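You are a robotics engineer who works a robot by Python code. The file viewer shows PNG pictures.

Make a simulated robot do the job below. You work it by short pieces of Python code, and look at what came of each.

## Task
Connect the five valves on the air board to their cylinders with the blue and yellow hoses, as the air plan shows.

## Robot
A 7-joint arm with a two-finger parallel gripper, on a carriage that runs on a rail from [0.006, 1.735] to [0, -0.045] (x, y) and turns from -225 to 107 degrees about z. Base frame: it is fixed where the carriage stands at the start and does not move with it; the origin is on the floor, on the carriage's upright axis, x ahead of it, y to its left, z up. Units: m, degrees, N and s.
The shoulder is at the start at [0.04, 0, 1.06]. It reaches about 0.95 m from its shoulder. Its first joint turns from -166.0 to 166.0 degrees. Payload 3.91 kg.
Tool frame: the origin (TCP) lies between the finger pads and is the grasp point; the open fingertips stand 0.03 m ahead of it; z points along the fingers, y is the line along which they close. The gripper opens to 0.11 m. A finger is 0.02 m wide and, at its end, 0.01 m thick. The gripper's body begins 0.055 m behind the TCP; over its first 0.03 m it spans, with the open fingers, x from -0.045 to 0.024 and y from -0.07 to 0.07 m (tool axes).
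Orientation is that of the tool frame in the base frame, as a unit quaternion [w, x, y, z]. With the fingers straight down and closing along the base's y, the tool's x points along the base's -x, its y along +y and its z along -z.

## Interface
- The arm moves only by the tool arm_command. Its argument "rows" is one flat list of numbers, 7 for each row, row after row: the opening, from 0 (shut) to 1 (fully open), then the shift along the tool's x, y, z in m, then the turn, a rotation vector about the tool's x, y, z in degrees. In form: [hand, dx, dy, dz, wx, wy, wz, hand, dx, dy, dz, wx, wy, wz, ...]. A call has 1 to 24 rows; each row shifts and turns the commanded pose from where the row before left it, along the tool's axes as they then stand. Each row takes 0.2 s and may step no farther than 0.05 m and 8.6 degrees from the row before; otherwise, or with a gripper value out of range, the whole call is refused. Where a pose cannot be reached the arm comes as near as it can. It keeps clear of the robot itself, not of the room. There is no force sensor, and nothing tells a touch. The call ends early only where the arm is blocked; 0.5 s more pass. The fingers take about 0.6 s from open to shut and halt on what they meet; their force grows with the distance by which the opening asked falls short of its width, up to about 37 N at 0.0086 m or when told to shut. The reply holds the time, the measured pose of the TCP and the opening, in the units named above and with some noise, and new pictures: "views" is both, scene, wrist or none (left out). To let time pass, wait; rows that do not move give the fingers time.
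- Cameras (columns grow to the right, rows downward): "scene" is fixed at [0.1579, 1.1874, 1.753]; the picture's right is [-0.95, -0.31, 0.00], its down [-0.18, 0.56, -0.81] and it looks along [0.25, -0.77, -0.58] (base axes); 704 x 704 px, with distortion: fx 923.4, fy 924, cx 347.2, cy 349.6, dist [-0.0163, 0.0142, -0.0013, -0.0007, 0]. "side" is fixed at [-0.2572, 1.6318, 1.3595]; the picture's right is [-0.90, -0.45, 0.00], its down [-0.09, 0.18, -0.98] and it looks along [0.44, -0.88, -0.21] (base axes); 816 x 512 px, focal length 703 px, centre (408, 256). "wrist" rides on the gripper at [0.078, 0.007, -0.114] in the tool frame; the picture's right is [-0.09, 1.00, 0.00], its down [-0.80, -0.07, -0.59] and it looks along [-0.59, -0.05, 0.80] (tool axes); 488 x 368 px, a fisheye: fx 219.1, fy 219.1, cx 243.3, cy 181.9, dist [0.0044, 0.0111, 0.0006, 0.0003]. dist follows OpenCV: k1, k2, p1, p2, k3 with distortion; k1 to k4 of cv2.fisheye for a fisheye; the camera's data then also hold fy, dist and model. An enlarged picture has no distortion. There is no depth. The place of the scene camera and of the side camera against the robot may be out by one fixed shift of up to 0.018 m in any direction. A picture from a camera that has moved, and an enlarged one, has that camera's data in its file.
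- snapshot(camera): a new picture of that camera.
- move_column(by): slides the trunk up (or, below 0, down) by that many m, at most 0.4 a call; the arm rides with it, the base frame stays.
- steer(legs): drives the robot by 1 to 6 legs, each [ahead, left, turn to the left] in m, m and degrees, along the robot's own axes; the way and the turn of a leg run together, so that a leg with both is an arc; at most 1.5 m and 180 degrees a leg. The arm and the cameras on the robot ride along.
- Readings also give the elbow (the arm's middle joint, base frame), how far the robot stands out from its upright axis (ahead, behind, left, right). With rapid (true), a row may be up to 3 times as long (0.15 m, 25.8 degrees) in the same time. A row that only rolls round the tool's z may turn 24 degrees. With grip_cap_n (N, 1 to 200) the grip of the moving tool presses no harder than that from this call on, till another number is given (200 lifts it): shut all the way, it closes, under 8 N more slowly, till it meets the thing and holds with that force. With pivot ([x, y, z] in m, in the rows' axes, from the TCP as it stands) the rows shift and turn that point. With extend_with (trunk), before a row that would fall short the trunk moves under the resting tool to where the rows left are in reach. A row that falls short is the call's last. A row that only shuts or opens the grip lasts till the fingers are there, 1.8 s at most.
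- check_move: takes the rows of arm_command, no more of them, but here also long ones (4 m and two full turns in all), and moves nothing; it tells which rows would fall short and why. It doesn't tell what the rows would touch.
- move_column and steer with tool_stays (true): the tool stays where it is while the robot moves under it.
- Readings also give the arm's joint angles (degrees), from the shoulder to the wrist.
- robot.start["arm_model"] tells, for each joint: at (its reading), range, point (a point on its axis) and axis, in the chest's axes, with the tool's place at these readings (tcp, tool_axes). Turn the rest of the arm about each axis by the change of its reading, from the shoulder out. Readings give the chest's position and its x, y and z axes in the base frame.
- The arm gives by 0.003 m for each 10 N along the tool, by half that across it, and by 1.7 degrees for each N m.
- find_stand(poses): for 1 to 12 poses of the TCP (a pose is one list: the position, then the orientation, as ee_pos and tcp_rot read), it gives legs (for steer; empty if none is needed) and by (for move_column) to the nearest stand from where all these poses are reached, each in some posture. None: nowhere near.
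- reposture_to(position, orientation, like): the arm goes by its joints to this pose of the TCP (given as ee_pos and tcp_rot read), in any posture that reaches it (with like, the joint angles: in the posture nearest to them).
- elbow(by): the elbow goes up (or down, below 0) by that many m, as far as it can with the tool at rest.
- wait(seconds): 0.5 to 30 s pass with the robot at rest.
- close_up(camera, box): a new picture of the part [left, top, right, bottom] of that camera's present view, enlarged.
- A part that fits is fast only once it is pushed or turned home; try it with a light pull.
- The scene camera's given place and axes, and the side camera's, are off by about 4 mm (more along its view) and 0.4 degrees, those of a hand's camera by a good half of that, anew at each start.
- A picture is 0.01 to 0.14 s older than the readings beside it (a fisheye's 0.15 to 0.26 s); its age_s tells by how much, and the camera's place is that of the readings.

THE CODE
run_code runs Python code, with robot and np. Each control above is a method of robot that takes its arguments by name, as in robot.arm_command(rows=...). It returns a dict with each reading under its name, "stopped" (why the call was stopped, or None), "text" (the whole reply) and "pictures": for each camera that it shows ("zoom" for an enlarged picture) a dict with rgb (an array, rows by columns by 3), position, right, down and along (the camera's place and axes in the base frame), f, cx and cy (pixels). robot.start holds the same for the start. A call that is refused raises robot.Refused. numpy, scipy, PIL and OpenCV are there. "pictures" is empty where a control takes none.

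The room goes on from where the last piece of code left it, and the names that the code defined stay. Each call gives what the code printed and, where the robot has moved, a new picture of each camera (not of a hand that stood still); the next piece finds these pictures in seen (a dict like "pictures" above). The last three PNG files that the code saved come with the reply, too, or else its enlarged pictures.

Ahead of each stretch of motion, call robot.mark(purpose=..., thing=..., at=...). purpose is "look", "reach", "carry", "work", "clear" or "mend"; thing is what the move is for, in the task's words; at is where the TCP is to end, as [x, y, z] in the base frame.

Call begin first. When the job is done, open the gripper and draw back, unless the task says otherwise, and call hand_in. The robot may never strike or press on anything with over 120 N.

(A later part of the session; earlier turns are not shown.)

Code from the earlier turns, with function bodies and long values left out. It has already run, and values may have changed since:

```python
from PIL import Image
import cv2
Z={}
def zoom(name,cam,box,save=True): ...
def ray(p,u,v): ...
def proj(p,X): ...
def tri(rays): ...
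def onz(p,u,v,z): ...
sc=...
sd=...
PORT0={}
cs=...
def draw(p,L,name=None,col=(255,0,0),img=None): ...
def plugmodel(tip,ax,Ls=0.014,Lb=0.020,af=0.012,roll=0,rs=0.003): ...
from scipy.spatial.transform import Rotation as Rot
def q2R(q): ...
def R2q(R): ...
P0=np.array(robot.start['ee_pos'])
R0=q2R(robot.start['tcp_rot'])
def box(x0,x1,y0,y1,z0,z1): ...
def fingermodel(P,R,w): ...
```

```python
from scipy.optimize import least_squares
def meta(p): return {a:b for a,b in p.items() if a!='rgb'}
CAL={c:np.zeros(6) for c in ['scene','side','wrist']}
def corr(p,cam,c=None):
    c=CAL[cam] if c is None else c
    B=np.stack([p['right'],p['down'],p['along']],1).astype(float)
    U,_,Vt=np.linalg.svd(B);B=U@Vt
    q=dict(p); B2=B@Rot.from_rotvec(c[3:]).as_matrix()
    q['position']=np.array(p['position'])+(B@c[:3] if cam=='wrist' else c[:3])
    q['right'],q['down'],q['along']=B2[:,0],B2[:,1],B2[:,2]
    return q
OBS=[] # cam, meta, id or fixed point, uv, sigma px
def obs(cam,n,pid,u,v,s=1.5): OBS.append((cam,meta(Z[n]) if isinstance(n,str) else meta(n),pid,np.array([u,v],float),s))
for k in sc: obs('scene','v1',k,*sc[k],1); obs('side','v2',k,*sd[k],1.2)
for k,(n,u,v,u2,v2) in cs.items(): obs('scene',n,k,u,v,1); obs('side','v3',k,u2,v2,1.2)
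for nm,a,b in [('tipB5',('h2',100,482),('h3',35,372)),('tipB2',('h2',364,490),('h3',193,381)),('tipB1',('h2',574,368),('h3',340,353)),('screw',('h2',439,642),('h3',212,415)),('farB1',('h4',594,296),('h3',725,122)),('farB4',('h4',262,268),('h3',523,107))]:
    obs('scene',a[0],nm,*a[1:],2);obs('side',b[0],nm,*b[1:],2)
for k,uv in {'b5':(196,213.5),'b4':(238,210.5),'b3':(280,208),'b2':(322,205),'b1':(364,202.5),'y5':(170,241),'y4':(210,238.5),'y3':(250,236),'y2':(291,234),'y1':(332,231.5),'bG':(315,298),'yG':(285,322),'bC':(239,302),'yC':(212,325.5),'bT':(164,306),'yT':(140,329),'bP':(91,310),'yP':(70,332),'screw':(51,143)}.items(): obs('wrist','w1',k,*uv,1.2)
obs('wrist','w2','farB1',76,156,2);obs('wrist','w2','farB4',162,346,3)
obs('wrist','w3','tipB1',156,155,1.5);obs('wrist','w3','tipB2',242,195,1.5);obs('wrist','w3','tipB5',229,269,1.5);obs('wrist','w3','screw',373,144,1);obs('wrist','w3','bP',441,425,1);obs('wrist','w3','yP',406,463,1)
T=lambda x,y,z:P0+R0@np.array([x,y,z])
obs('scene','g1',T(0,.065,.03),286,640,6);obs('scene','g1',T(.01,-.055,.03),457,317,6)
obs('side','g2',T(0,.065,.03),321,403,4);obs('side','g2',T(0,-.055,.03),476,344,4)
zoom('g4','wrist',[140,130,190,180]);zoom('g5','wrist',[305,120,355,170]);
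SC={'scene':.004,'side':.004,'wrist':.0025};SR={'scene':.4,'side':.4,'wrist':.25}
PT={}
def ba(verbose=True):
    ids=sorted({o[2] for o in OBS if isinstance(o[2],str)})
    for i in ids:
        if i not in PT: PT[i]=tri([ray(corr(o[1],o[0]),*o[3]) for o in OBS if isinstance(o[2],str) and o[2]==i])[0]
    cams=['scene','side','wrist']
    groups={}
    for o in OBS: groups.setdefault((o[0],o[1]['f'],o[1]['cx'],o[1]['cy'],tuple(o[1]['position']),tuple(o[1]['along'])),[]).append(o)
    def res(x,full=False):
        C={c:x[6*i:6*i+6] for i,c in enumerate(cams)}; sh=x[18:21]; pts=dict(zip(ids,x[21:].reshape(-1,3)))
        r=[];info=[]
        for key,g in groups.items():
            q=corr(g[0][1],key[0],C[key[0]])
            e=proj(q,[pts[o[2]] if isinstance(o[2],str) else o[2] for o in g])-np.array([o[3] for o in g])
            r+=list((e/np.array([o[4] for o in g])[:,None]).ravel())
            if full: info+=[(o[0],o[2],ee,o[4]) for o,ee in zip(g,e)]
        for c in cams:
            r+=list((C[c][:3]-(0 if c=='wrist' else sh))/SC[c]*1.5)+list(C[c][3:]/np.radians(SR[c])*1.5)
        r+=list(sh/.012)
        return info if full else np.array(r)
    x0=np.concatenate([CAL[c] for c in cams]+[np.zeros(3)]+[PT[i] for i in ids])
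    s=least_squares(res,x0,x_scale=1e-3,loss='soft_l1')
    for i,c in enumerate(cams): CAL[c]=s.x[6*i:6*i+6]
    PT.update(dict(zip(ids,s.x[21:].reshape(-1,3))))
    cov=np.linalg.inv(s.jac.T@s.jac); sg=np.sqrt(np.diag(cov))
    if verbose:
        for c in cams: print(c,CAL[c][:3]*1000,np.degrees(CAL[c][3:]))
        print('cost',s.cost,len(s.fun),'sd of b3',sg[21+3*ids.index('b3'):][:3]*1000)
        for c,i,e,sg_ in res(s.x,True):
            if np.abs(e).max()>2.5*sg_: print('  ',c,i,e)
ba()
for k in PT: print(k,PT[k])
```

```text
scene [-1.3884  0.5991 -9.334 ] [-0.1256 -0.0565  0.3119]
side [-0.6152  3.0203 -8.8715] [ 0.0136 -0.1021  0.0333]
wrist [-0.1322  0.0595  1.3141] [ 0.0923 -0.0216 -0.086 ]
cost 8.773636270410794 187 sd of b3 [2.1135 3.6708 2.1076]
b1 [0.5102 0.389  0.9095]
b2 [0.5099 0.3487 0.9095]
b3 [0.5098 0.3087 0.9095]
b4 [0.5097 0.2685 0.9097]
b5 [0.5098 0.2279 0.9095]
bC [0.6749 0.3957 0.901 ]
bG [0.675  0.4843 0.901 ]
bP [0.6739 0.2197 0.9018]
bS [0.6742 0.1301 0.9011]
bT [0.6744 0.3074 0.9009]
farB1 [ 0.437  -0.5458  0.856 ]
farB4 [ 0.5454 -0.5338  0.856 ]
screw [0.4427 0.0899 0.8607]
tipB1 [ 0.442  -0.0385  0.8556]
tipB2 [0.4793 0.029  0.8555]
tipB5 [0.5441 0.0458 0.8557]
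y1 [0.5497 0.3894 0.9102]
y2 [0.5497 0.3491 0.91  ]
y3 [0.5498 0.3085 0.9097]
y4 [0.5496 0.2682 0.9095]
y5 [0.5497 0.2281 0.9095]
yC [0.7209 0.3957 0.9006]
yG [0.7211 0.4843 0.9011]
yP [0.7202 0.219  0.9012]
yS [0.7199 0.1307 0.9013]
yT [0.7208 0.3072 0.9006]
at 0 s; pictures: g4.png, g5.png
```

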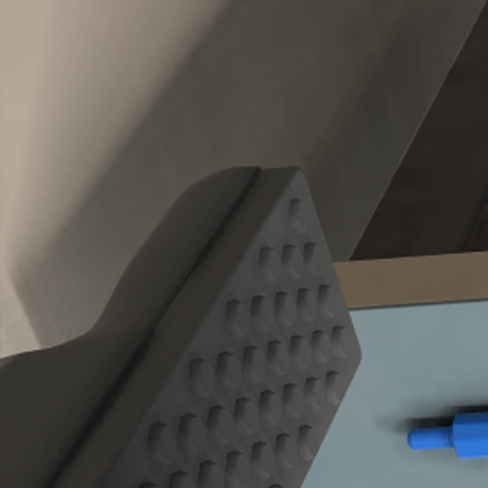

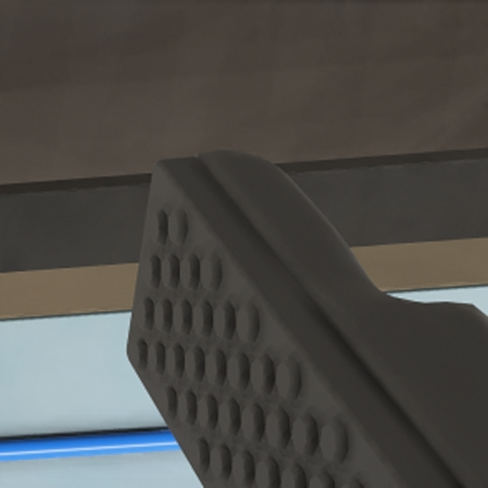

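```python
for n,pt,uv in [('g4',(.01,-.055,.03),(302,166)),('g4',(-.01,-.055,.03),(363,357)),('g5',(.01,.055,.03),(156,158)),('g5',(-.01,.055,.03),(125,355))]:
    print(proj(corr(Z[n],'wrist'),T(*pt)),uv); obs('wrist',n,T(*pt),*uv,3)
ba()
def C(n,cam): return corr(Z[n] if isinstance(n,str) else n,cam)
S0=robot.start['pictures']
def t2(a,b): return tri([ray(C(S0['scene'],'scene'),*a),ray(C(S0['side'],'side'),*b)])
print('sign TL',t2((14,229),(230,201)));print('sign TR',t2((151,120),(322,185)));print('sign BL',t2((133,389),(280,305)));print('sign BR',t2((241,260),(363,273)))
print('table corner far',t2((223,159),(369,244)),t2((499,196),(533,261)))
print('board', t2((31,544),(201,343)),t2((296,609),(341,369)),t2((397,382),(439,308)))
print(PT['b3'],PT['tipB1'])
zt=0.8555
ends={'B1':[('h2',574,368,603,297),('h4',594,296,572,337)],'B2':[('h2',364,490,400,420),('h4',472,381,448,424)],'B3':[('h2',381,371,415,304),('h4',473,306,448,348)],'B4':[('h2',357,329,348,261),('h4',262,268,221,307)],'B5':[('h2',100,482,137,413),('h4',234,373,212,415)],
'Y1':[('h1',592,491,624,428),('h5',617,356,596,395)],'Y2':[('h1',502,404,535,345),('h5',550,302,527,339)],'Y3':[('h1',309,483,346,420),('h5',383,349,358,388)],'Y4':[('h1',229,357,270,297),('h5',377,278,348,314)],'Y5':[('h1',80,420,115,358),('h5',125,303,102,341)]}
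for k,v in ends.items():
    o=[]
    for n,a,b,c,d in v:
        t=onz(C(n,'scene'),a,b,zt);bk=onz(C(n,'scene'),c,d,zt);o.append((t,np.degrees(np.arctan2(*(t-bk)[1::-1]))))
    print(k,o,np.linalg.norm(o[0][0]-o[1][0]))
```

```text
[[301.7852 165.7544]] (302, 166)
[[364.2759 359.7836]] (363, 357)
[[121.8948 163.1125]] (156, 158)
[[ 94.8599 360.8836]] (125, 355)
scene [  0.8678  -4.7028 -12.0659] [-0.1128  0.0087  0.3083]
side [  1.6457  -2.7841 -12.2307] [ 0.0748 -0.0708 -0.0067]
wrist [-1.6309 -0.3412  5.2914] [ 0.0643  0.0149 -0.0642]
cost 13.408610412739346 195 sd of b3 [1.854  3.1184 1.9092]
sign TL (array([0.9649, 0.2163, 1.1132]), [0.00041626800189403475, 0.00041626800189361896])
sign TR (array([ 0.9644, -0.2073,  1.1136]), [0.0033098347525836185, 0.003309834752583693])
sign BL (array([0.8226, 0.2084, 0.8506]), [0.0009674295943602601, 0.0009674295943601389])
sign BR (array([ 0.819 , -0.2125,  0.8475]), [0.0013265766947983355, 0.0013265766947984903])
table corner far (array([ 1.0369, -0.6278,  0.8485]), [0.0013215909376514273, 0.001321590937651745]) (array([ 0.3971, -0.6226,  0.848 ]), [0.0032518633428269416, 0.0032518633428268245])
board (array([0.7913, 0.5344, 0.852 ]), [0.0006856284203823384, 0.0006856284203823775]) (array([0.4349, 0.5321, 0.8536]), [0.0024630403654034407, 0.002463040365403551]) (array([0.4314, 0.0798, 0.8596]), [0.0002936136175166078, 0.0002936136175166784])
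[0.5102 0.3042 0.9084] [ 0.4421 -0.042   0.8551]
B1 [(array([ 0.4419, -0.0415,  0.8555]), np.float64(91.36397157730728)), (array([ 0.4367, -0.5486,  0.8555]), np.float64(-92.09475212433668))] 0.5071457158213758
B2 [(array([0.4791, 0.0259, 0.8555]), np.float64(89.21909925025115)), (array([ 0.4621, -0.4792,  0.8555]), np.float64(-92.07975406439989))] 0.5054392776271895
B3 [(array([ 0.4893, -0.0253,  0.8555]), np.float64(89.73789277371655)), (array([ 0.4728, -0.5301,  0.8555]), np.float64(-92.66548023249446))] 0.5049971557413913
B4 [(array([ 0.5006, -0.0418,  0.8555]), np.float64(110.48027885970423)), (array([ 0.5449, -0.5363,  0.8555]), np.float64(-101.05327229156515))] 0.49644084419966006
B5 [(array([0.5438, 0.0424, 0.8555]), np.float64(90.45369389012176)), (array([ 0.5357, -0.4622,  0.8555]), np.float64(-89.5233961983261))] 0.5047248154365114
Y1 [(array([0.6139, 0.0377, 0.8555]), np.float64(93.41735184238004)), (array([ 0.6355, -0.4664,  0.8555]), np.float64(-87.54416115133911))] 0.5046196033520449
Y2 [(array([0.6532, 0.0054, 0.8555]), np.float64(92.91322567077852)), (array([ 0.6703, -0.4994,  0.8555]), np.float64(-88.79979237170106))] 0.5050930840242384
Y3 [(array([0.691 , 0.0577, 0.8555]), np.float64(93.23055523230475)), (array([ 0.716 , -0.4472,  0.8555]), np.float64(-88.18460854897243))] 0.5054926053038264
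Y4 [(array([0.7373, 0.0065, 0.8555]), np.float64(91.55650807717062)), (array([ 0.7356, -0.4992,  0.8555]), np.float64(-91.67680321314123))] 0.5057876111272663
Y5 [(array([0.7653, 0.0485, 0.8555]), np.float64(96.11461372443777)), (array([ 0.8158, -0.4538,  0.8555]), np.float64(-84.98283012462744))] 0.5048627918611817
at 0 s; pictures: none, as the robot has not moved
```

```python
import time
zoom('h9','scene',[380,235,490,345],False); zoom('h10','side',[420,245,530,310],False)
from scipy.ndimage import map_coordinates
def blueness(p):
    im=p['rgb'].astype(float); return np.clip(((im[...,2]-im[...,0])/(im.sum(2)+1)-0.17)/0.15,0,1)
def center(p,cam,X,half=0.005):
    q=C(p,cam); a=proj(q,[X,X+[0,0.01,0]]); t=a[1]-a[0]; t/=np.linalg.norm(t); n=np.array([-t[1],t[0]])
    w=half*q['f']/np.linalg.norm(X-q['position']); s=np.linspace(-w,w,61)
    v=sum(map_coordinates(blueness(p),[a[0,1]+s*n[1]+k*t[1],a[0,0]+s*n[0]+k*t[0]],order=1) for k in (-2,0,2))
    return a[0]+n*(s*v).sum()/v.sum(),n
X=np.array([0.4425,-0.08,0.855])
for y in np.arange(-0.085,-0.33,-0.012):
    X[1]=y
    for it in range(3):
        cs_=[(C(n,c),)+center(Z[n],c,X) for n,c in [('h9','scene'),('h10','side')]]
        s=least_squares(lambda x:[ (proj(q,[x[0],y,x[1]])[0]-u)@n for q,u,n in cs_],[X[0],X[2]],x_scale=1e-3); X=np.array([s.x[0],y,s.x[1]])
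    print(X*1000)
```

```text
[441.2718 -85.     855.5201]
[441.0995 -97.     854.7762]
[ 441.1152 -109.      853.9084]
[ 440.8874 -121.      853.5817]
[ 440.8142 -133.      853.1372]
[ 440.7324 -145.      852.8538]
[ 440.617 -157.     852.854]
[ 440.5419 -169.      852.837 ]
[ 440.3262 -181.      853.0654]
[ 440.1313 -193.      853.1601]
[ 440.017  -205.      853.1746]
[ 439.8942 -217.      853.1994]
[ 439.7448 -229.      853.337 ]
[ 439.7359 -241.      853.2074]
[ 439.5534 -253.      853.2182]
[ 439.3738 -265.      853.3319]
[ 439.315  -277.      853.3234]
[ 439.1396 -289.      853.3483]
[ 438.9557 -301.      853.4623]
[ 438.9108 -313.      853.4642]
[ 438.7049 -325.      853.6274]
at 0 s; pictures: 029_zoom.png, 030_zoom.png
```

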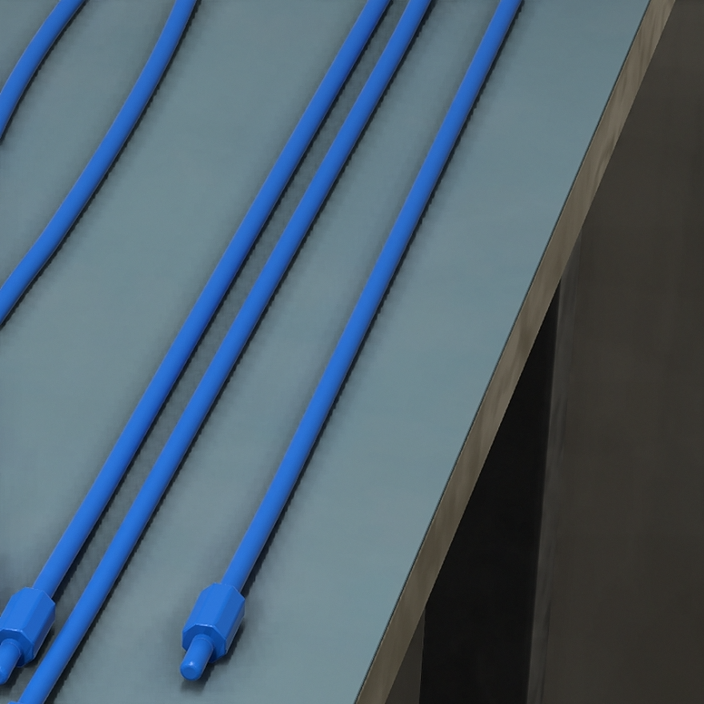

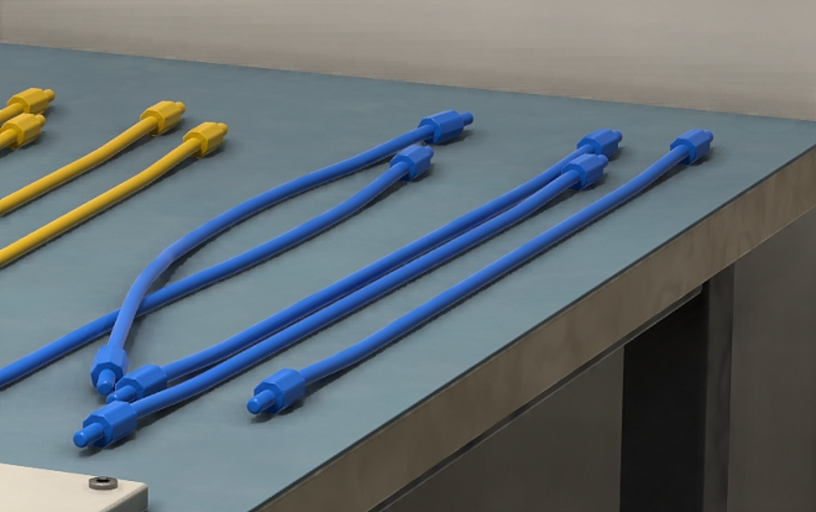

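```python
from scipy.optimize import minimize
ZT=0.8495;ZB=ZT+0.008
PORT={k:PT[k].copy() for k in PORT0}
for k in PORT: print(k,PORT[k])
def boxes():
    B=[(0.40,1.04,-0.63,1.5,0.7,ZT),(0.431,0.791,0.075,0.535,0.8,ZB),(0.465,0.565,0.208,0.40,0.8,0.893)]
    for c in 'GCTPS': y=PORT['y'+c][1]; B.append((0.655,0.742,y-.015,y+.015,0.8,0.886))
    for k,p in PORT.items(): B.append((p[0]-.007,p[0]+.007,p[1]-.007,p[1]+.007,0.8,p[2]))
    return np.array(B)
BX=boxes()
NS=22;LH=0.44;h=LH/NS
def twist_of(X,n0,n1):
    e=np.diff(X,axis=0);t=e/np.linalg.norm(e,axis=1)[:,None]
    u=np.array(n0,float)
    for i in range(len(t)-1):
        u=u-(u@t[i+1])/(1+t[i]@t[i+1])*(t[i]+t[i+1])
    return np.arctan2(np.cross(u,n1)@t[-1],u@n1)
def rod(Xinit,A,tA,B=None,tB=None,nA=None,nB=None,tw0=0,lg=0.065,others=(),it=3000):
    # A plug back, tA direction of hose leaving A ; B likewise
    fixed0=[A-tA*h*.0-tA*h,A]; free=B is None
    st={'tw':tw0}
    O=np.concatenate(others) if len(others) else None
    def full(x):
        x=x.reshape(-1,3)
        return np.vstack([fixed0,x]) if free else np.vstack([fixed0,x,B,B-tB*h])
    def f(x):
        X=full(x*0.01);e=np.diff(X,axis=0);l=np.linalg.norm(e,axis=1);t=e/l[:,None]
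        G=np.zeros_like(X);ks=3e6
        E=0.5*ks*((l-h)**2).sum();ge=(ks*(l-h))[:,None]*t
        c=(t[:-1]*t[1:]).sum(1);wb=np.ones(len(c))/h;wb[0]*=2
        if not free: wb[-1]*=2
        else: wb[-1]*=3
        E+=(wb*(1-c)).sum()
        ge[:-1]-=wb[:,None]*(t[1:]-c[:,None]*t[:-1])/l[:-1,None];ge[1:]-=wb[:,None]*(t[:-1]-c[:,None]*t[1:])/l[1:,None]
        if not free and nA is not None:
            a=twist_of(X,nA,nB);a+=2*np.pi*np.round((st['tw']-a)/2/np.pi);st['a']=a
            kt=0.75/LH;E+=0.5*kt*a*a
            kb=2*np.cross(t[:-1],t[1:])/(1+c)[:,None]
            ge[:-1]+=kt*a*kb/(2*l[:-1,None]);ge[1:]+=kt*a*kb/(2*l[1:,None])
        G[1:]+=ge;G[:-1]-=ge
        w=h/lg**3;E+=w*X[:,2].sum();G[:,2]+=w
        kc=2e5;Xi=X[3:] if free else X[3:-3]
        lo=BX[:,0::2];hi=BX[:,1::2]
        d=Xi[:,None]-np.clip(Xi[:,None],lo,hi);dn=np.linalg.norm(d,axis=2)
        ins=dn<1e-9;pen=np.where(ins,0.003+hi[None,:,2]-Xi[:,None,2],np.maximum(0,0.003-dn))
        nrm=np.where(ins[...,None],np.array([0,0,1.]),d/(dn[...,None]+1e-12))
        E+=0.5*kc*(pen**2).sum();gc=-(kc*pen[...,None]*nrm).sum(1)
        G[3:3+len(Xi)]+=gc
        G=G[2:] if free else G[2:-2]
        return E,G.ravel()*0.01
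    def cb(x):
        if 'a' in st: st['tw']=st['a']
    s=minimize(f,Xinit.ravel()*100,jac=True,method='L-BFGS-B',callback=cb,options=dict(maxiter=it,maxfun=2*it,ftol=1e-13,maxcor=30))
    return full(s.x*0.01),st['tw']
up=np.array([0,0,1.])
def resample(P,n):
    s=np.r_[0,np.cumsum(np.linalg.norm(np.diff(P,axis=0),axis=1))];q=np.linspace(0,s[-1],n)
    return np.stack([np.interp(q,s,P[:,i]) for i in range(3)],1),s[-1]
def arch(a,b,side,tau,lg):
    A=PORT[a]+up*.02;B=PORT[b]+up*.02;d=B-A;d[2]=0;d/=np.linalg.norm(d);n=np.cross(up,d)*side
    s=np.linspace(0,1,100)[:,None]
    for k in np.arange(.05,.6,.005):
        c=up*k+n*k*0.5
        P=(1-s)**3*A+3*(1-s)**2*s*(A+c)+3*(1-s)*s*s*(B+c)+s**3*B
        P,L=resample(P,NS+1)
        if L>LH:break
    nB=Rot.from_rotvec(up*np.radians(-tau)).apply(d)
    return rod(P[1:-1],A,up,B,up,-d,nB,np.radians(tau),lg)
def plot(curves,name):
    im=np.full((900,1300,3),255,np.uint8)
    f=lambda p:(int((0.66-p[1])*1900),int((0.86-p[0])*1900))
    for b in BX[1:]: cv2.rectangle(im,f((b[0],b[2])),f((b[1],b[3])),(120,120,120),1)
    for X,col in curves:
        cv2.polylines(im,[np.array([f(p) for p in X])],False,col,3,cv2.LINE_AA)
        for p in X[1:-1:3]: cv2.putText(im,'%d'%((p[2]-0.9)*1000),f(p),0,0.4,(0,0,0),1)
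    Image.fromarray(im).save(name)
pairs={'1':'C','2':'P','3':'G','4':'S','5':'T'}
t0=time.time()
for lg,nm in [(0.055,'a.png'),(0.07,'b.png'),(0.085,'c.png')]:
    cv=[]
    for v,c in pairs.items():
        for side in (1,-1):
            X,tw=arch('y'+v,'y'+c,side,0,lg);cv.append((X,(230,170,0) if side>0 else (200,60,0)))
    plot(cv,nm)
print(time.time()-t0)
```

```text
y1 [0.5501 0.3848 0.9091]
y2 [0.55   0.3446 0.9088]
y3 [0.5501 0.3041 0.9086]
y4 [0.5498 0.2639 0.9085]
y5 [0.5499 0.2238 0.9084]
b1 [0.5106 0.3843 0.9083]
b2 [0.5103 0.3442 0.9083]
b3 [0.5102 0.3042 0.9084]
b4 [0.51   0.2641 0.9087]
b5 [0.5101 0.2237 0.9085]
yG [0.7212 0.4795 0.8999]
bG [0.6752 0.4795 0.8998]
yC [0.7208 0.3911 0.8996]
bC [0.6749 0.3912 0.8999]
yT [0.7206 0.3028 0.8996]
bT [0.6743 0.303  0.8999]
yP [0.7199 0.2149 0.9003]
bP [0.6737 0.2156 0.9009]
yS [0.7194 0.127  0.9006]
bS [0.6738 0.1264 0.9004]
18.011462688446045
at 0 s; pictures: a.png, b.png, c.png
```

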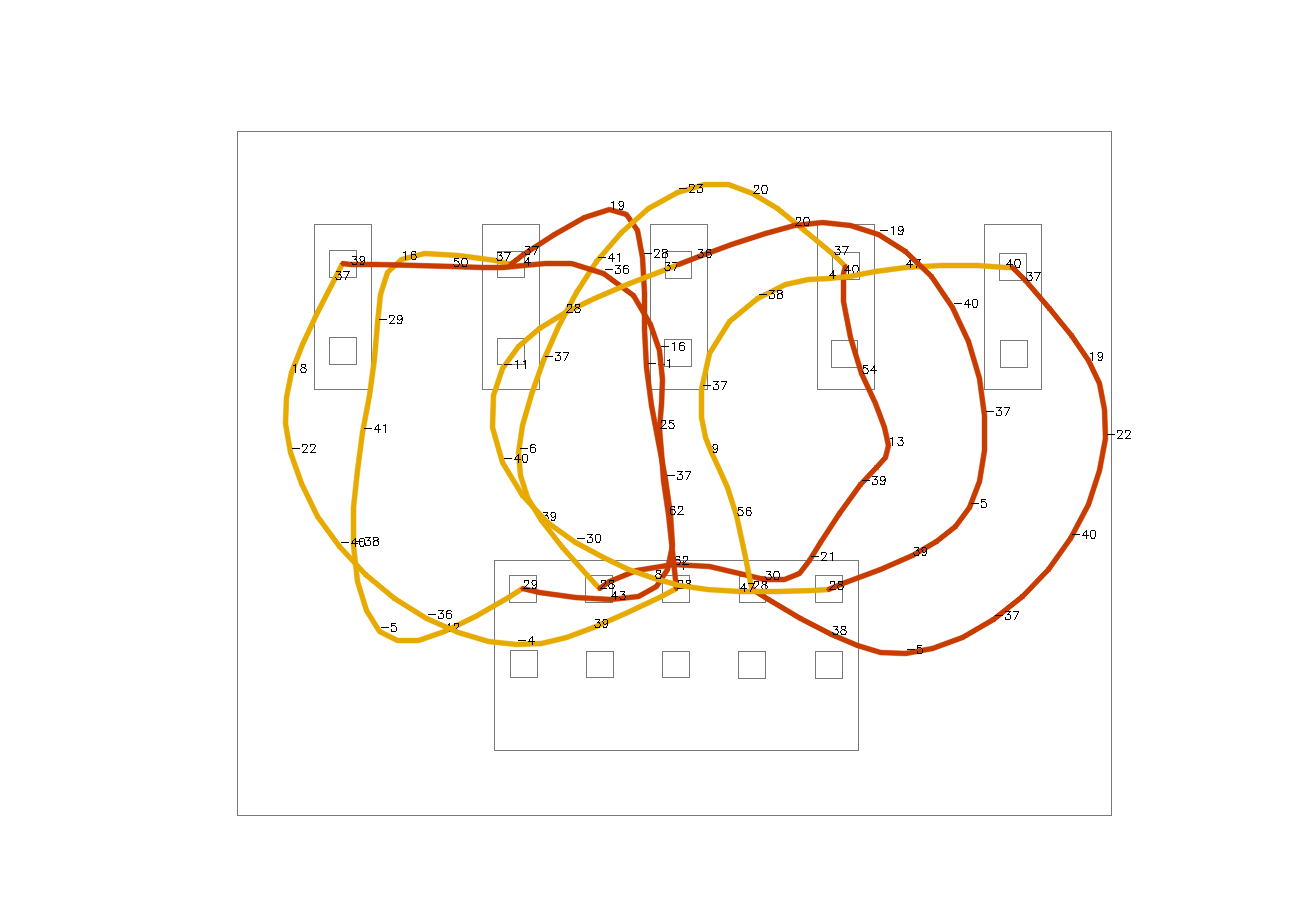

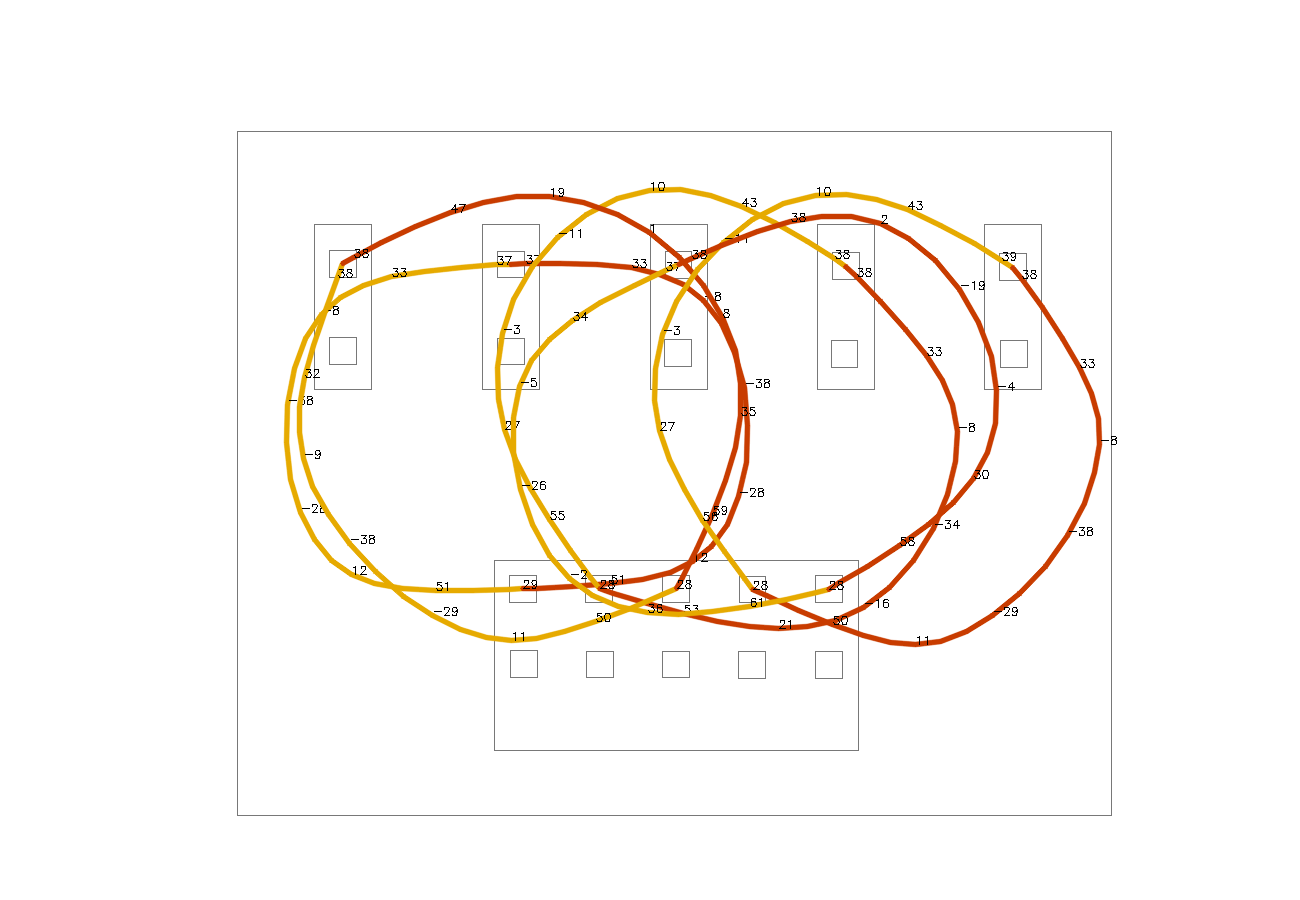

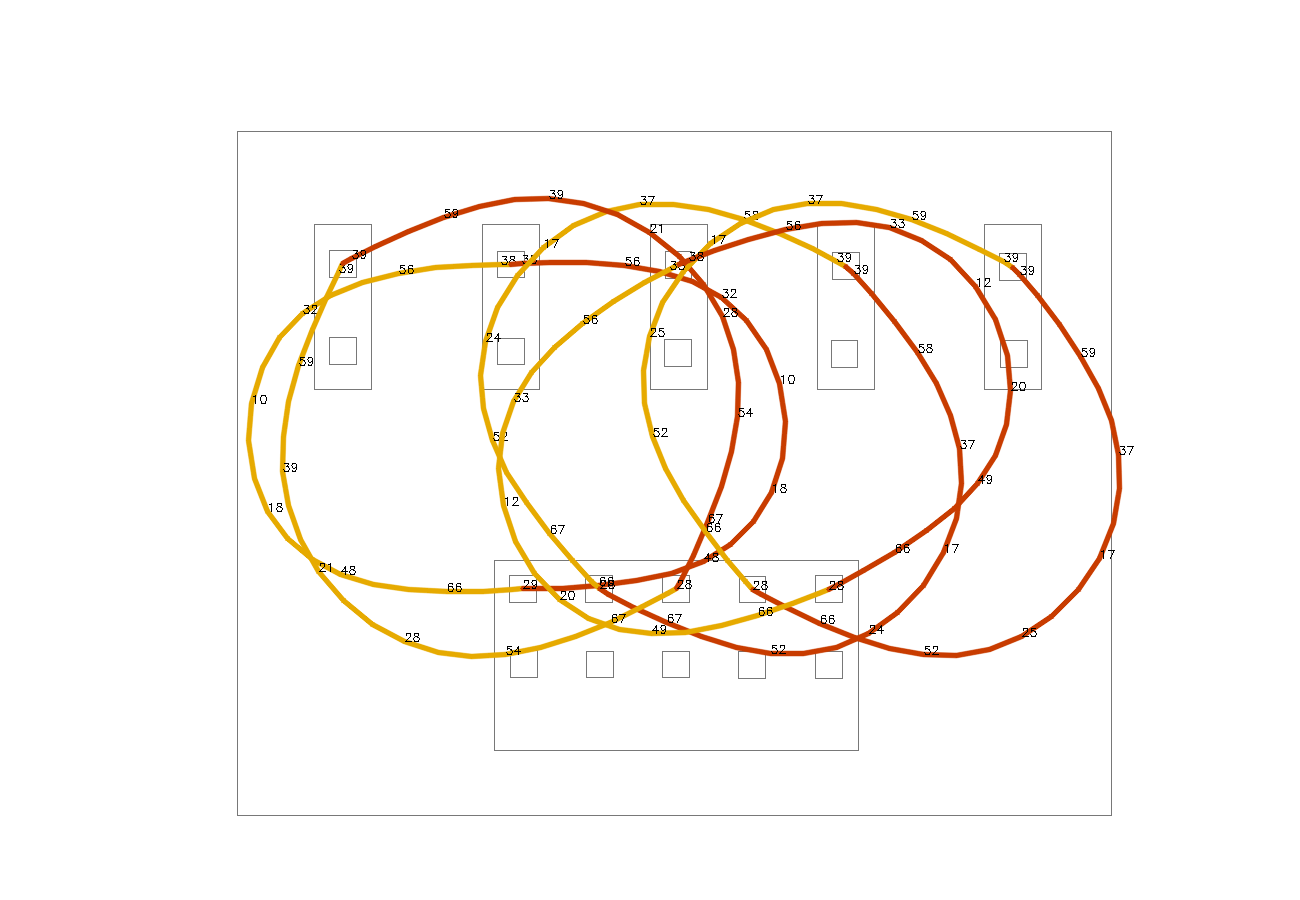

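```python
for nm,lg in [('a.png',0.06),('b.png',0.075)]:
    cv=[]
    for v,c,side,taus in [('3','G',1,[-90,0,90,180]),('4','S',-1,[-180,-90,0,170])]:
        for tau,col in zip(taus,[(255,0,0),(230,170,0),(0,160,0),(0,0,255)]):
            X,tw=arch('y'+v,'y'+c,side,-tau,lg);cv.append((X,col))
    plot(cv,nm)
def handboxes(w):
    return [(-.01,.01,w/2,w/2+.01,0.005,.03),(-.01,.01,-w/2-.01,-w/2,0.005,.03),(-.011,.011,w/2,w/2+.016,-.055,.005),(-.011,.011,-w/2-.016,-w/2,-.055,.005),
      (-.024,.024,-.06,.06,-.105,-.055),(-.045,-.024,-.03,.03,-.11,-.07),(-.035,.035,-.035,.035,-.21,-.105),(.062,.105,-.015,.029,-.15,-.10),(.03,.08,-.005,.015,-.145,-.125)]
def handmodel(P,R,w): return [np.array(l)@R.T+P for b in handboxes(w) for l in box(*b)]
zoom('g1','scene',[530,0,680,150],False);zoom('g2','side',[500,110,636,195],False)
a=draw(C('g1','scene'),handmodel(P0,R0,.11));b=draw(C('g2','side'),handmodel(P0,R0,.11))
im=np.zeros((704,704+816,3),np.uint8);im[:,:704]=a;im[:512,704:]=b;Image.fromarray(im).save('c.png')
```

```text
at 0 s; pictures: a.png, b.png, c.png
```

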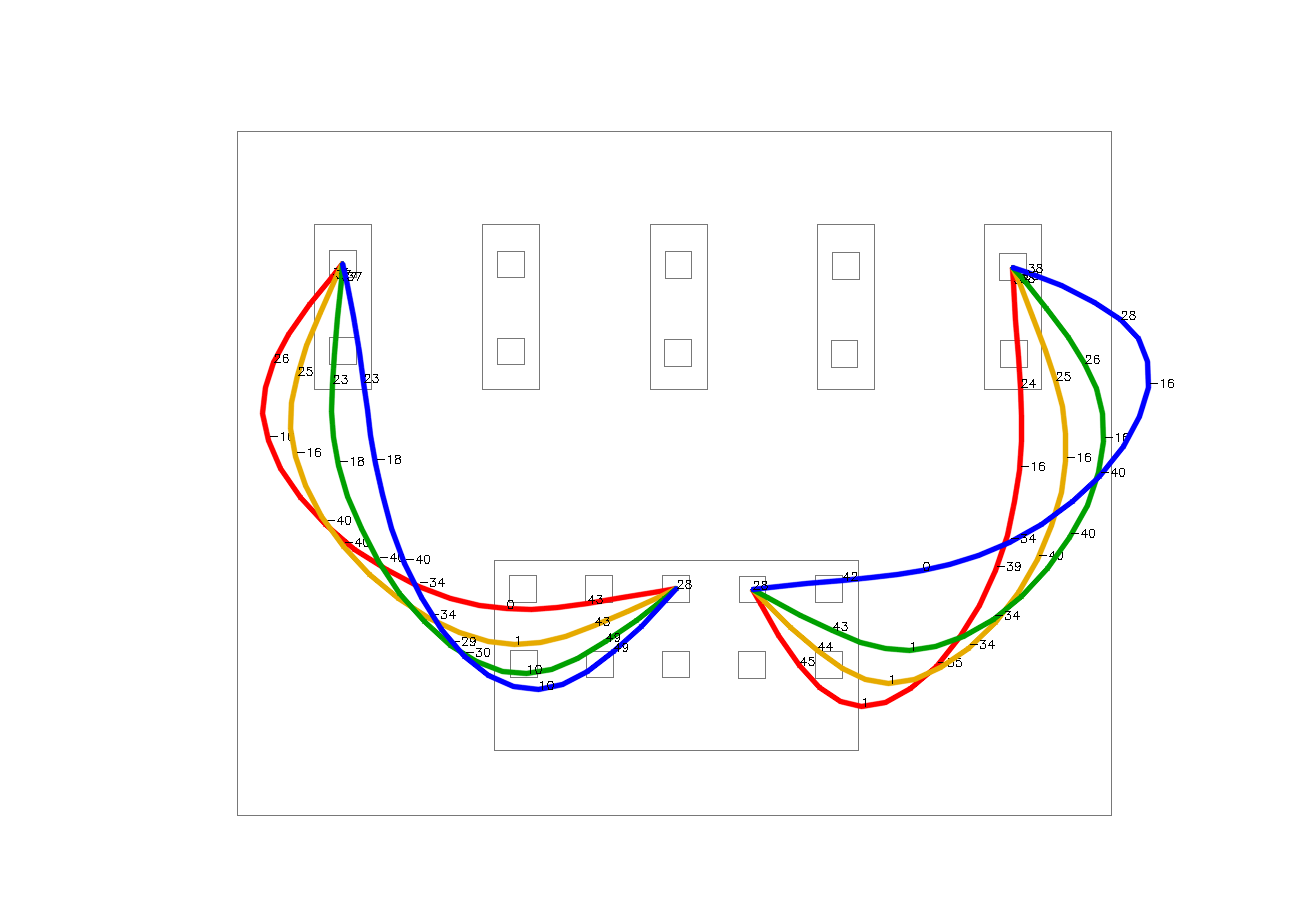

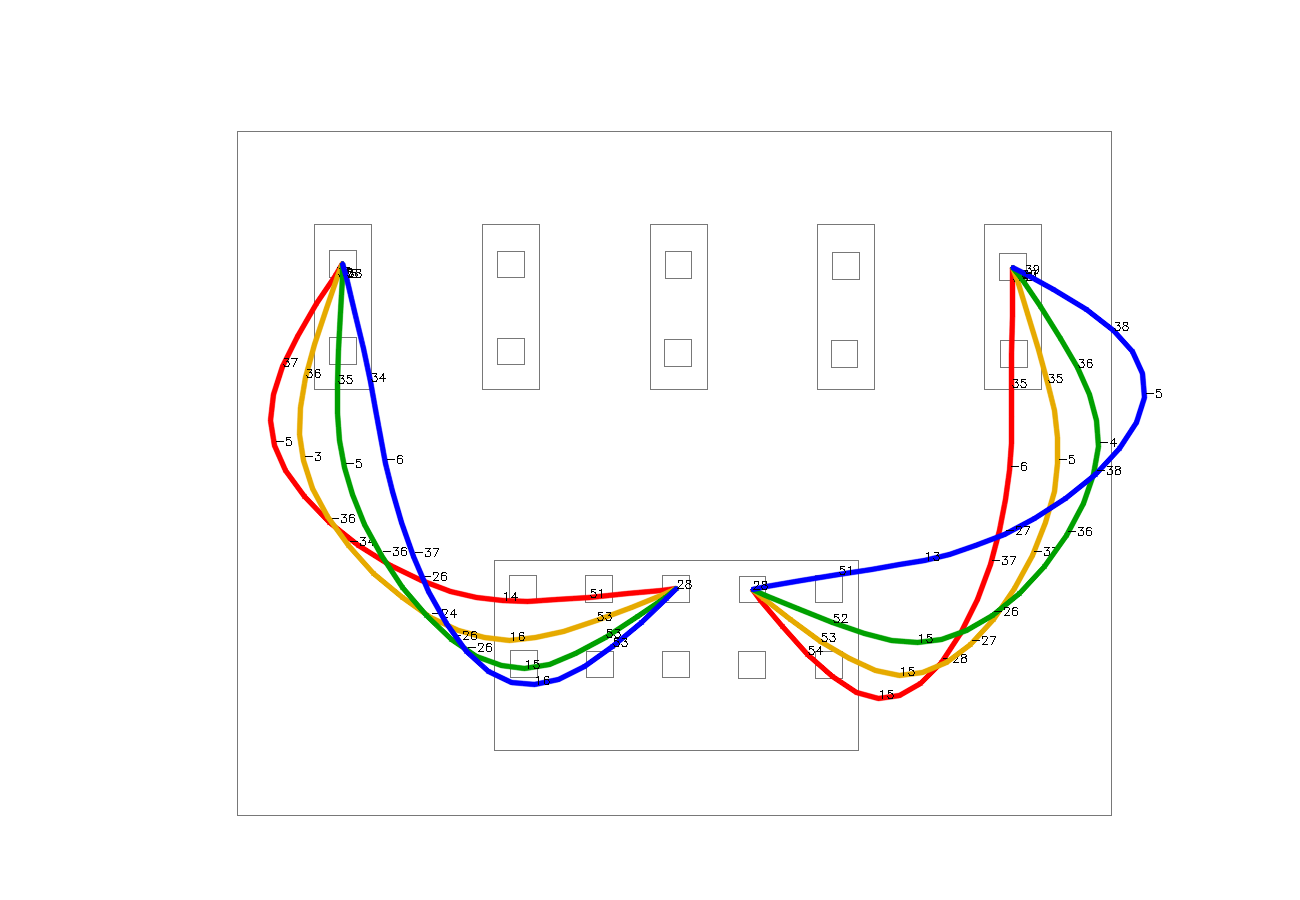

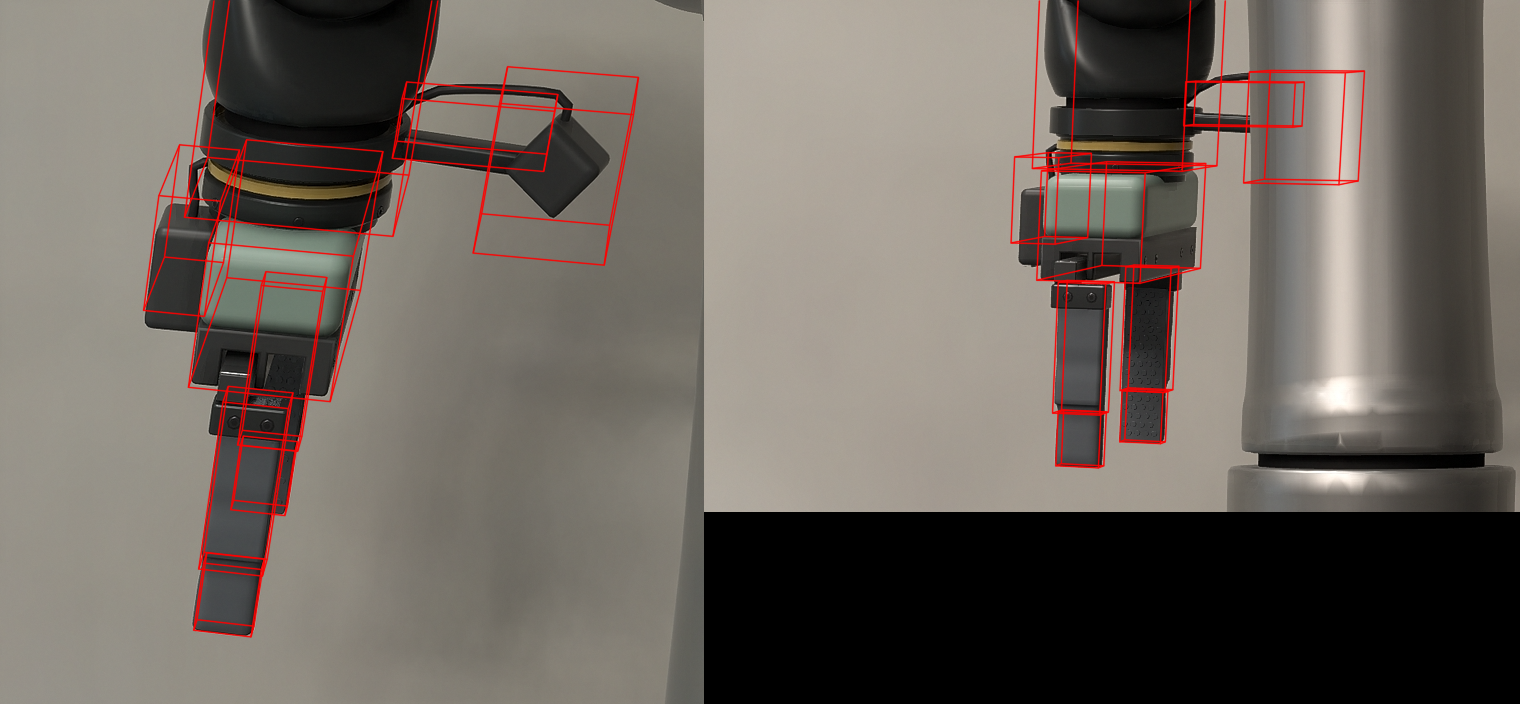

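```python
from scipy.interpolate import PchipInterpolator
RD=np.array([[1,0,0],[0,-1,0],[0,0,-1.]]).T
FT=np.array([0,0,.03])
def ori(psi,th,rho=0): return Rot.from_euler('ZYX',[psi,-th,rho],degrees=True).as_matrix()@RD
def w2pose(w): R=ori(*w[3:6]); return np.array(w[:3])-R@FT,R
def pose2w(P,R,near=180):
    e=Rot.from_matrix(R@RD.T).as_euler('ZYX',degrees=True); psi=e[0]+360*np.round((near-e[0])/360)
    return np.r_[P+R@FT,psi,-e[1],e[2]]
ST={'P':P0.copy(),'R':R0.copy(),'open':1.0,'psi':180,'last':robot.start}
def curw(): return pose2w(ST['P'],ST['R'],ST['psi'])
def plan(wps,v=0.04,wv=8.2,opens=None,r0=2.0,r1=3.0,nmin=2):
    W=np.array([curw()]+[np.r_[w,np.zeros(6-len(w))] for w in wps],float)
    O=np.array([ST['open']]+list(opens if opens is not None else [ST['open']]*len(wps)),float)
    def dist(a,b):
        Pa,Ra=w2pose(a);Pb,Rb=w2pose(b)
        return max(np.linalg.norm(Pa-Pb)/v,np.degrees(Rot.from_matrix(Ra.T@Rb).magnitude())/wv,1e-6)
    u=np.r_[0,np.cumsum([max(np.linalg.norm(W[i+1,:3]-W[i,:3])/v,np.linalg.norm(W[i+1,3:]-W[i,3:])/wv,1e-3) for i in range(len(W)-1)])]
    sp=PchipInterpolator(u,np.c_[W,O]); uu=np.linspace(0,u[-1],300); D=sp(uu)
    s=np.r_[0,np.cumsum([dist(D[i,:6],D[i+1,:6]) for i in range(299)])]
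    N=max(nmin,int(np.ceil(s[-1]+(r0+r1)/2)))
    t=np.linspace(0,N,N*20+1); vel=np.minimum(1,np.minimum(t/max(r0,1e-3),(N-t)/max(r1,1e-3))); cs=np.r_[0,np.cumsum((vel[1:]+vel[:-1])/2)]; cs=cs/cs[-1]*s[-1]
    return sp(np.interp(cs[20::20],s,uu))
def torows(D,P=None,R=None):
    P=ST['P'] if P is None else P;R=ST['R'] if R is None else R;rows=[]
    for d in D:
        P2,R2=w2pose(d[:6]); rows.append([float(np.clip(d[6],0,1))]+list(R.T@(P2-P))+list(np.degrees(Rot.from_matrix(R.T@R2).as_rotvec())));P,R=P2,R2
    return np.array(rows)
def meas(r=None):
    r=ST['last'] if r is None else r
    return np.array(r['ee_pos']),q2R(r['tcp_rot'])
def report(r):
    P,R=meas(r); dF=(P+R@FT)-(ST['P']+ST['R']@FT)
    print('t',r['time_s'],'stop',r['stopped'],'F',P+R@FT,'err mm',np.round(dF*1000,1),'rot',np.round(np.degrees(Rot.from_matrix(R@ST['R'].T).as_rotvec()),2),'w',r['width'],'q',r['joint angles'],'chest',r['chest position'])
def execute(D,views=None,**kw):
    n=int(np.ceil(len(D)/24)); 
    for ch in np.array_split(D,n):
        rows=torows(ch); a=dict(rows=[float(x) for x in rows.ravel()],**kw)
        if views: a['views']=views
        r=robot.arm_command(**a); ST['last']=r
        ST['P'],ST['R']=w2pose(ch[-1,:6]);ST['psi']=ch[-1,3];ST['open']=float(np.clip(ch[-1,6],0,1))
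        if r['stopped']:
            report(r);print(r['text']); raise RuntimeError('stopped')
    report(r); return r
def check(D):
    idx=np.unique(np.round(np.linspace(0,len(D)-1,min(len(D),24))).astype(int))
    r=robot.check_move(rows=[float(x) for x in torows(D[idx]).ravel()]); return r['text']
def handboxes(w):
    return [(-.01,.01,w/2,w/2+.01,0.005,.03),(-.01,.01,-w/2-.01,-w/2,0.005,.03),(-.011,.011,w/2,w/2+.016,-.055,.005),(-.011,.011,-w/2-.016,-w/2,-.055,.005),
      (-.024,.024,-.062,.062,-.105,-.055),(-.045,-.024,-.03,.03,-.10,-.06),(-.037,.037,-.037,.037,-.22,-.105),(.066,.102,-.015,.029,-.142,-.104),(.03,.08,-.005,.015,-.145,-.115)]
def handpts(w):
    out=[];lab=[]
    for i,b in enumerate(handboxes(w)):
        g=np.stack(np.meshgrid(*[np.linspace(b[2*k],b[2*k+1],max(2,int((b[2*k+1]-b[2*k])/0.005)+1)) for k in range(3)]),-1).reshape(-1,3)
        lo=np.array(b[0::2]);hi=np.array(b[1::2]);m=((np.abs(g-lo)<1e-9)|(np.abs(g-hi)<1e-9)).any(1);out.append(g[m]);lab+=[i]*m.sum()
    return np.concatenate(out),np.array(lab)
PLUGGED=[]
def clearance(D,w=None,fingers=True):
    B=np.vstack([boxes()]+[[PORT[k][0]-.0065,PORT[k][0]+.0065,PORT[k][1]-.0065,PORT[k][1]+.0065,.8,PORT[k][2]+.021] for k in PLUGGED]);best={}
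    for j,d in enumerate(D):
        H,lab=handpts(w if w else max(0.012,(d[6] if len(d)>6 else .2)*.11));P,R=w2pose(d[:6]);X=H@R.T+P
        dd=np.linalg.norm(X[:,None]-np.clip(X[:,None],B[:,0::2],B[:,1::2]),axis=2).min(1)
        nrm=np.array([-.263,0,.143])/np.hypot(.263,.143); ds=(X-[.82,0,.85])@nrm; ds=np.hypot(np.maximum(ds,0),np.maximum(np.abs(X[:,1])-.212,0))
        dd=np.minimum(dd,ds)
        for nm,m in [('fingers',lab<4),('body',(lab>=4)&(lab<7)),('cam',lab>=7)]:
            x=dd[m].min()
            if x<best.get(nm,(9,))[0]: best[nm]=(x,j)
    return {k:(round(float(v[0])*1000,1),v[1]) for k,v in best.items()}
def grasp_w(S,psi,phi=45,dip=0,hA=0.0007,sB=-0.001,rho=0):
    # S shoulder centre of the plug, psi heading of its tip, dip: tip below horizontal
    ps,dp,ph=np.radians([psi,dip,phi])
    a=np.array([np.cos(ps)*np.cos(dp),np.sin(ps)*np.cos(dp),-np.sin(dp)]);u=np.array([np.cos(ps)*np.sin(dp),np.sin(ps)*np.sin(dp),np.cos(dp)])
    A=S+a*(sB-.02*np.sin(ph))+u*(hA-.006);F=A+.01*(np.sin(ph)*a+np.cos(ph)*u)
    return np.r_[F,psi,90-phi-dip,rho]
def zoomat(name,cam,X,px=None,save=False):
    base=robot.snapshot(camera=cam)['pictures'][cam]
    c=proj(corr(base,cam),X)[0];H,W=base['rgb'].shape[:2]
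    px=px or W/6; hw=px/2; hh=hw*(H/W if cam=='side' else 1)
    c=np.clip(c,[hw,hh],[W-hw,H-hh])
    zoom(name,cam,[int(c[0]-hw),int(c[1]-hh),int(c[0]+hw),int(c[1]+hh)],save); Z[name]['cam']=cam
    return C(name,cam)
def cropat(p,X,half,out=500):
    # digital crop around a point, half width in m; keeps a valid camera
    c=proj(p,X)[0];hp=half*p['f']/((np.array(X)-p['position'])@p['along']);k=out/(2*hp)
    M=np.array([[k,0,out/2-k*c[0]],[0,k,out/2-k*c[1]]]);q=dict(p)
    q['rgb']=cv2.warpAffine(p['rgb'],M,(out,out),flags=cv2.INTER_CUBIC);q['f']=p['f']*k;q['cx']=k*p['cx']+M[0,2];q['cy']=k*p['cy']+M[1,2];return q
def hcat(ims,name):
    H=max(i.shape[0] for i in ims);im=np.concatenate([np.pad(i,((0,H-i.shape[0]),(0,0),(0,0))) for i in ims],1);Image.fromarray(im).save(name)
def av(psi,dip=0):
    ps,dp=np.radians([psi,dip]);return np.array([np.cos(ps)*np.cos(dp),np.sin(ps)*np.cos(dp),-np.sin(dp)])
tip=np.array([0.5006,-0.0418,0.8555])
ims=[]
for cam in ['scene','side']:
    q=cropat(zoomat('t',cam,tip),tip-av(110)*.017,0.03); ims.append(draw(q,plugmodel(tip,av(110))))
hcat(ims,'a.png')
g=grasp_w(tip-av(110)*.014,110);print(g)
pre=g+np.r_[0.008,-0.022,0.045,0,0,0]
D=plan([[0.40,-0.22,1.06,145,22],pre],opens=[0.6,0.2]);print(len(D),check(D),clearance(D))
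```

```text
[  0.5081  -0.0625   0.8573 110.      45.       0.    ]
15 every row is in reach {'fingers': (45.7, 14), 'body': (84.6, 14), 'cam': (176.5, 14)}
at 0 s; pictures: scene, wrist, side, a.png
```

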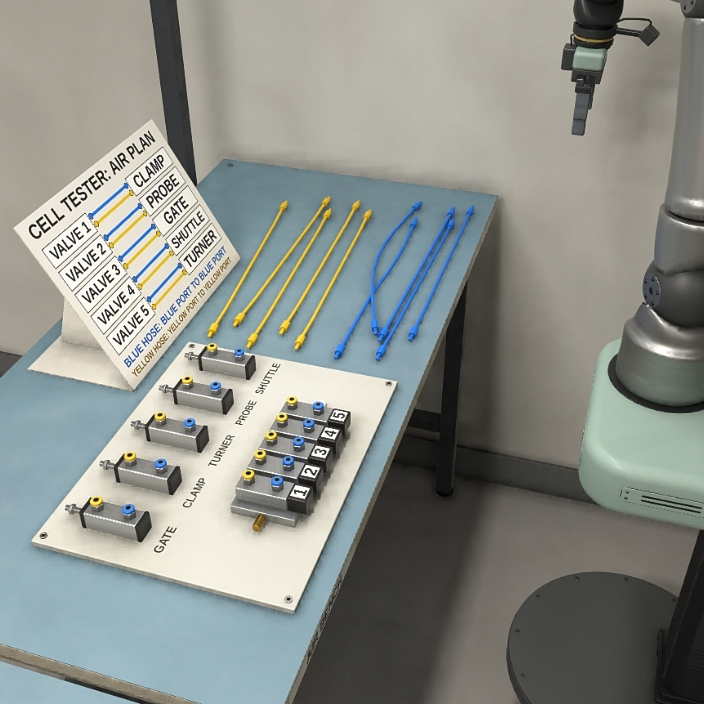

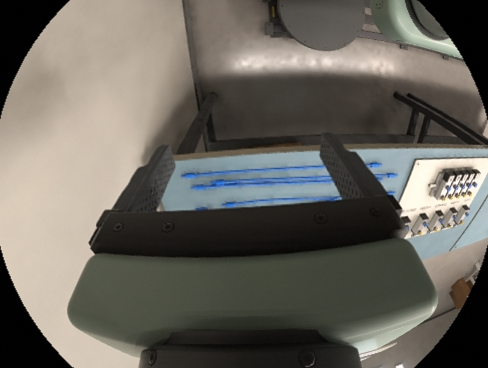

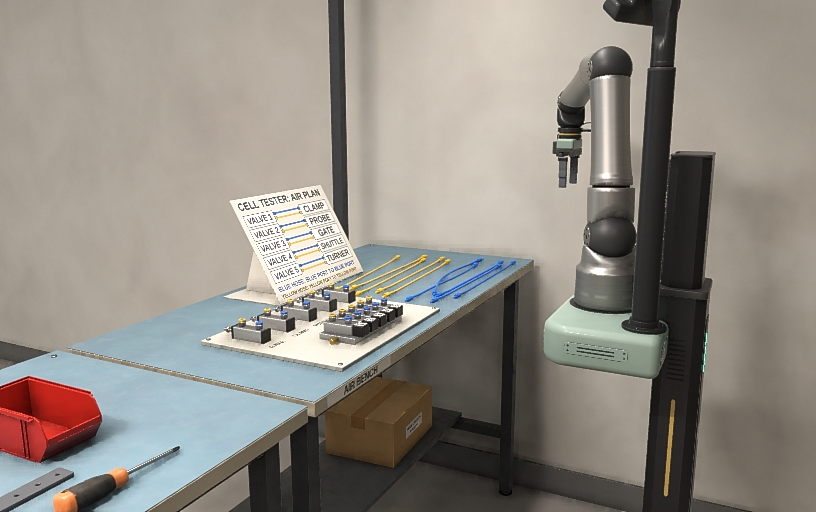

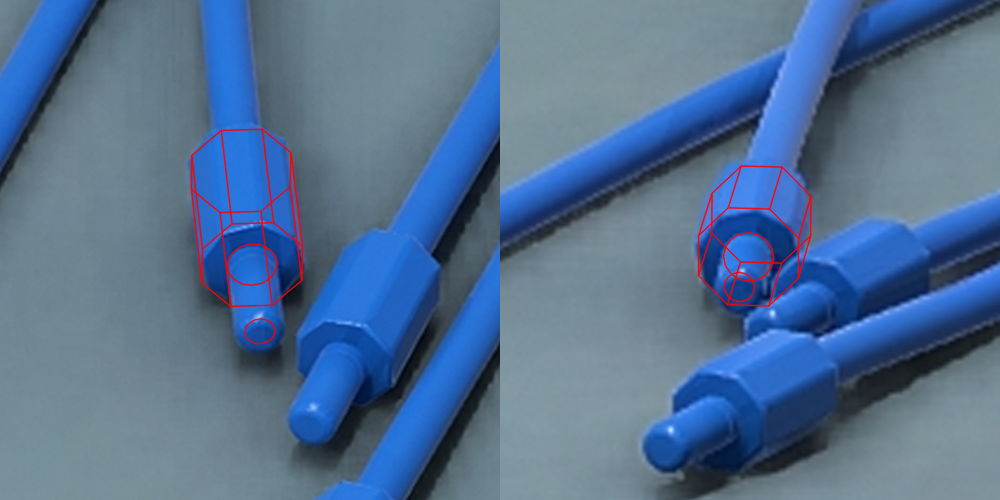

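```python
def mark(purpose,thing,w): robot.mark(purpose=purpose,thing=thing,at=[float(x) for x in w2pose(w)[0]])
mark('reach','blue hose',g)
r=execute(D)
print(r['text'])
```

```text
t 3.7 stop None F [ 0.5157 -0.085   0.9007] err mm [-0.4 -0.4 -1.5] rot [-0.05 -0.16 -0.05] w 0.0219 q [30.9, 46.8, 9.7, 88.4, 25.2, 79.0, 35.2] chest [0.0001, -0.0011, 1.06]
time_s: 3.7
ee_pos: [0.5229, -0.1049, 0.922]
tcp_rot: [-0.312, 0.53, 0.757, 0.22]
width: 0.0219
joint angles: [30.9, 46.8, 9.7, 88.4, 25.2, 79.0, 35.2]
elbow: [0.3031, -0.1506, 1.2943]
joints allow a turn about the tool's z of: [150.0, -270.0]
trunk travel left (down, up): [-0.505, 0.085]
robot x, y, heading: [-0.0008, 0.0023, -0.1]
stands out: [0.634, 0.209, 1.946, 0.305]
chest position: [0.0001, -0.0011, 1.06]
chest axes: [[1.0, 0.0, -0.0001], [0.0, 1.0, 0.0001], [0.0001, -0.0001, 1.0]]
at 4 s; pictures: scene, wrist, side
```

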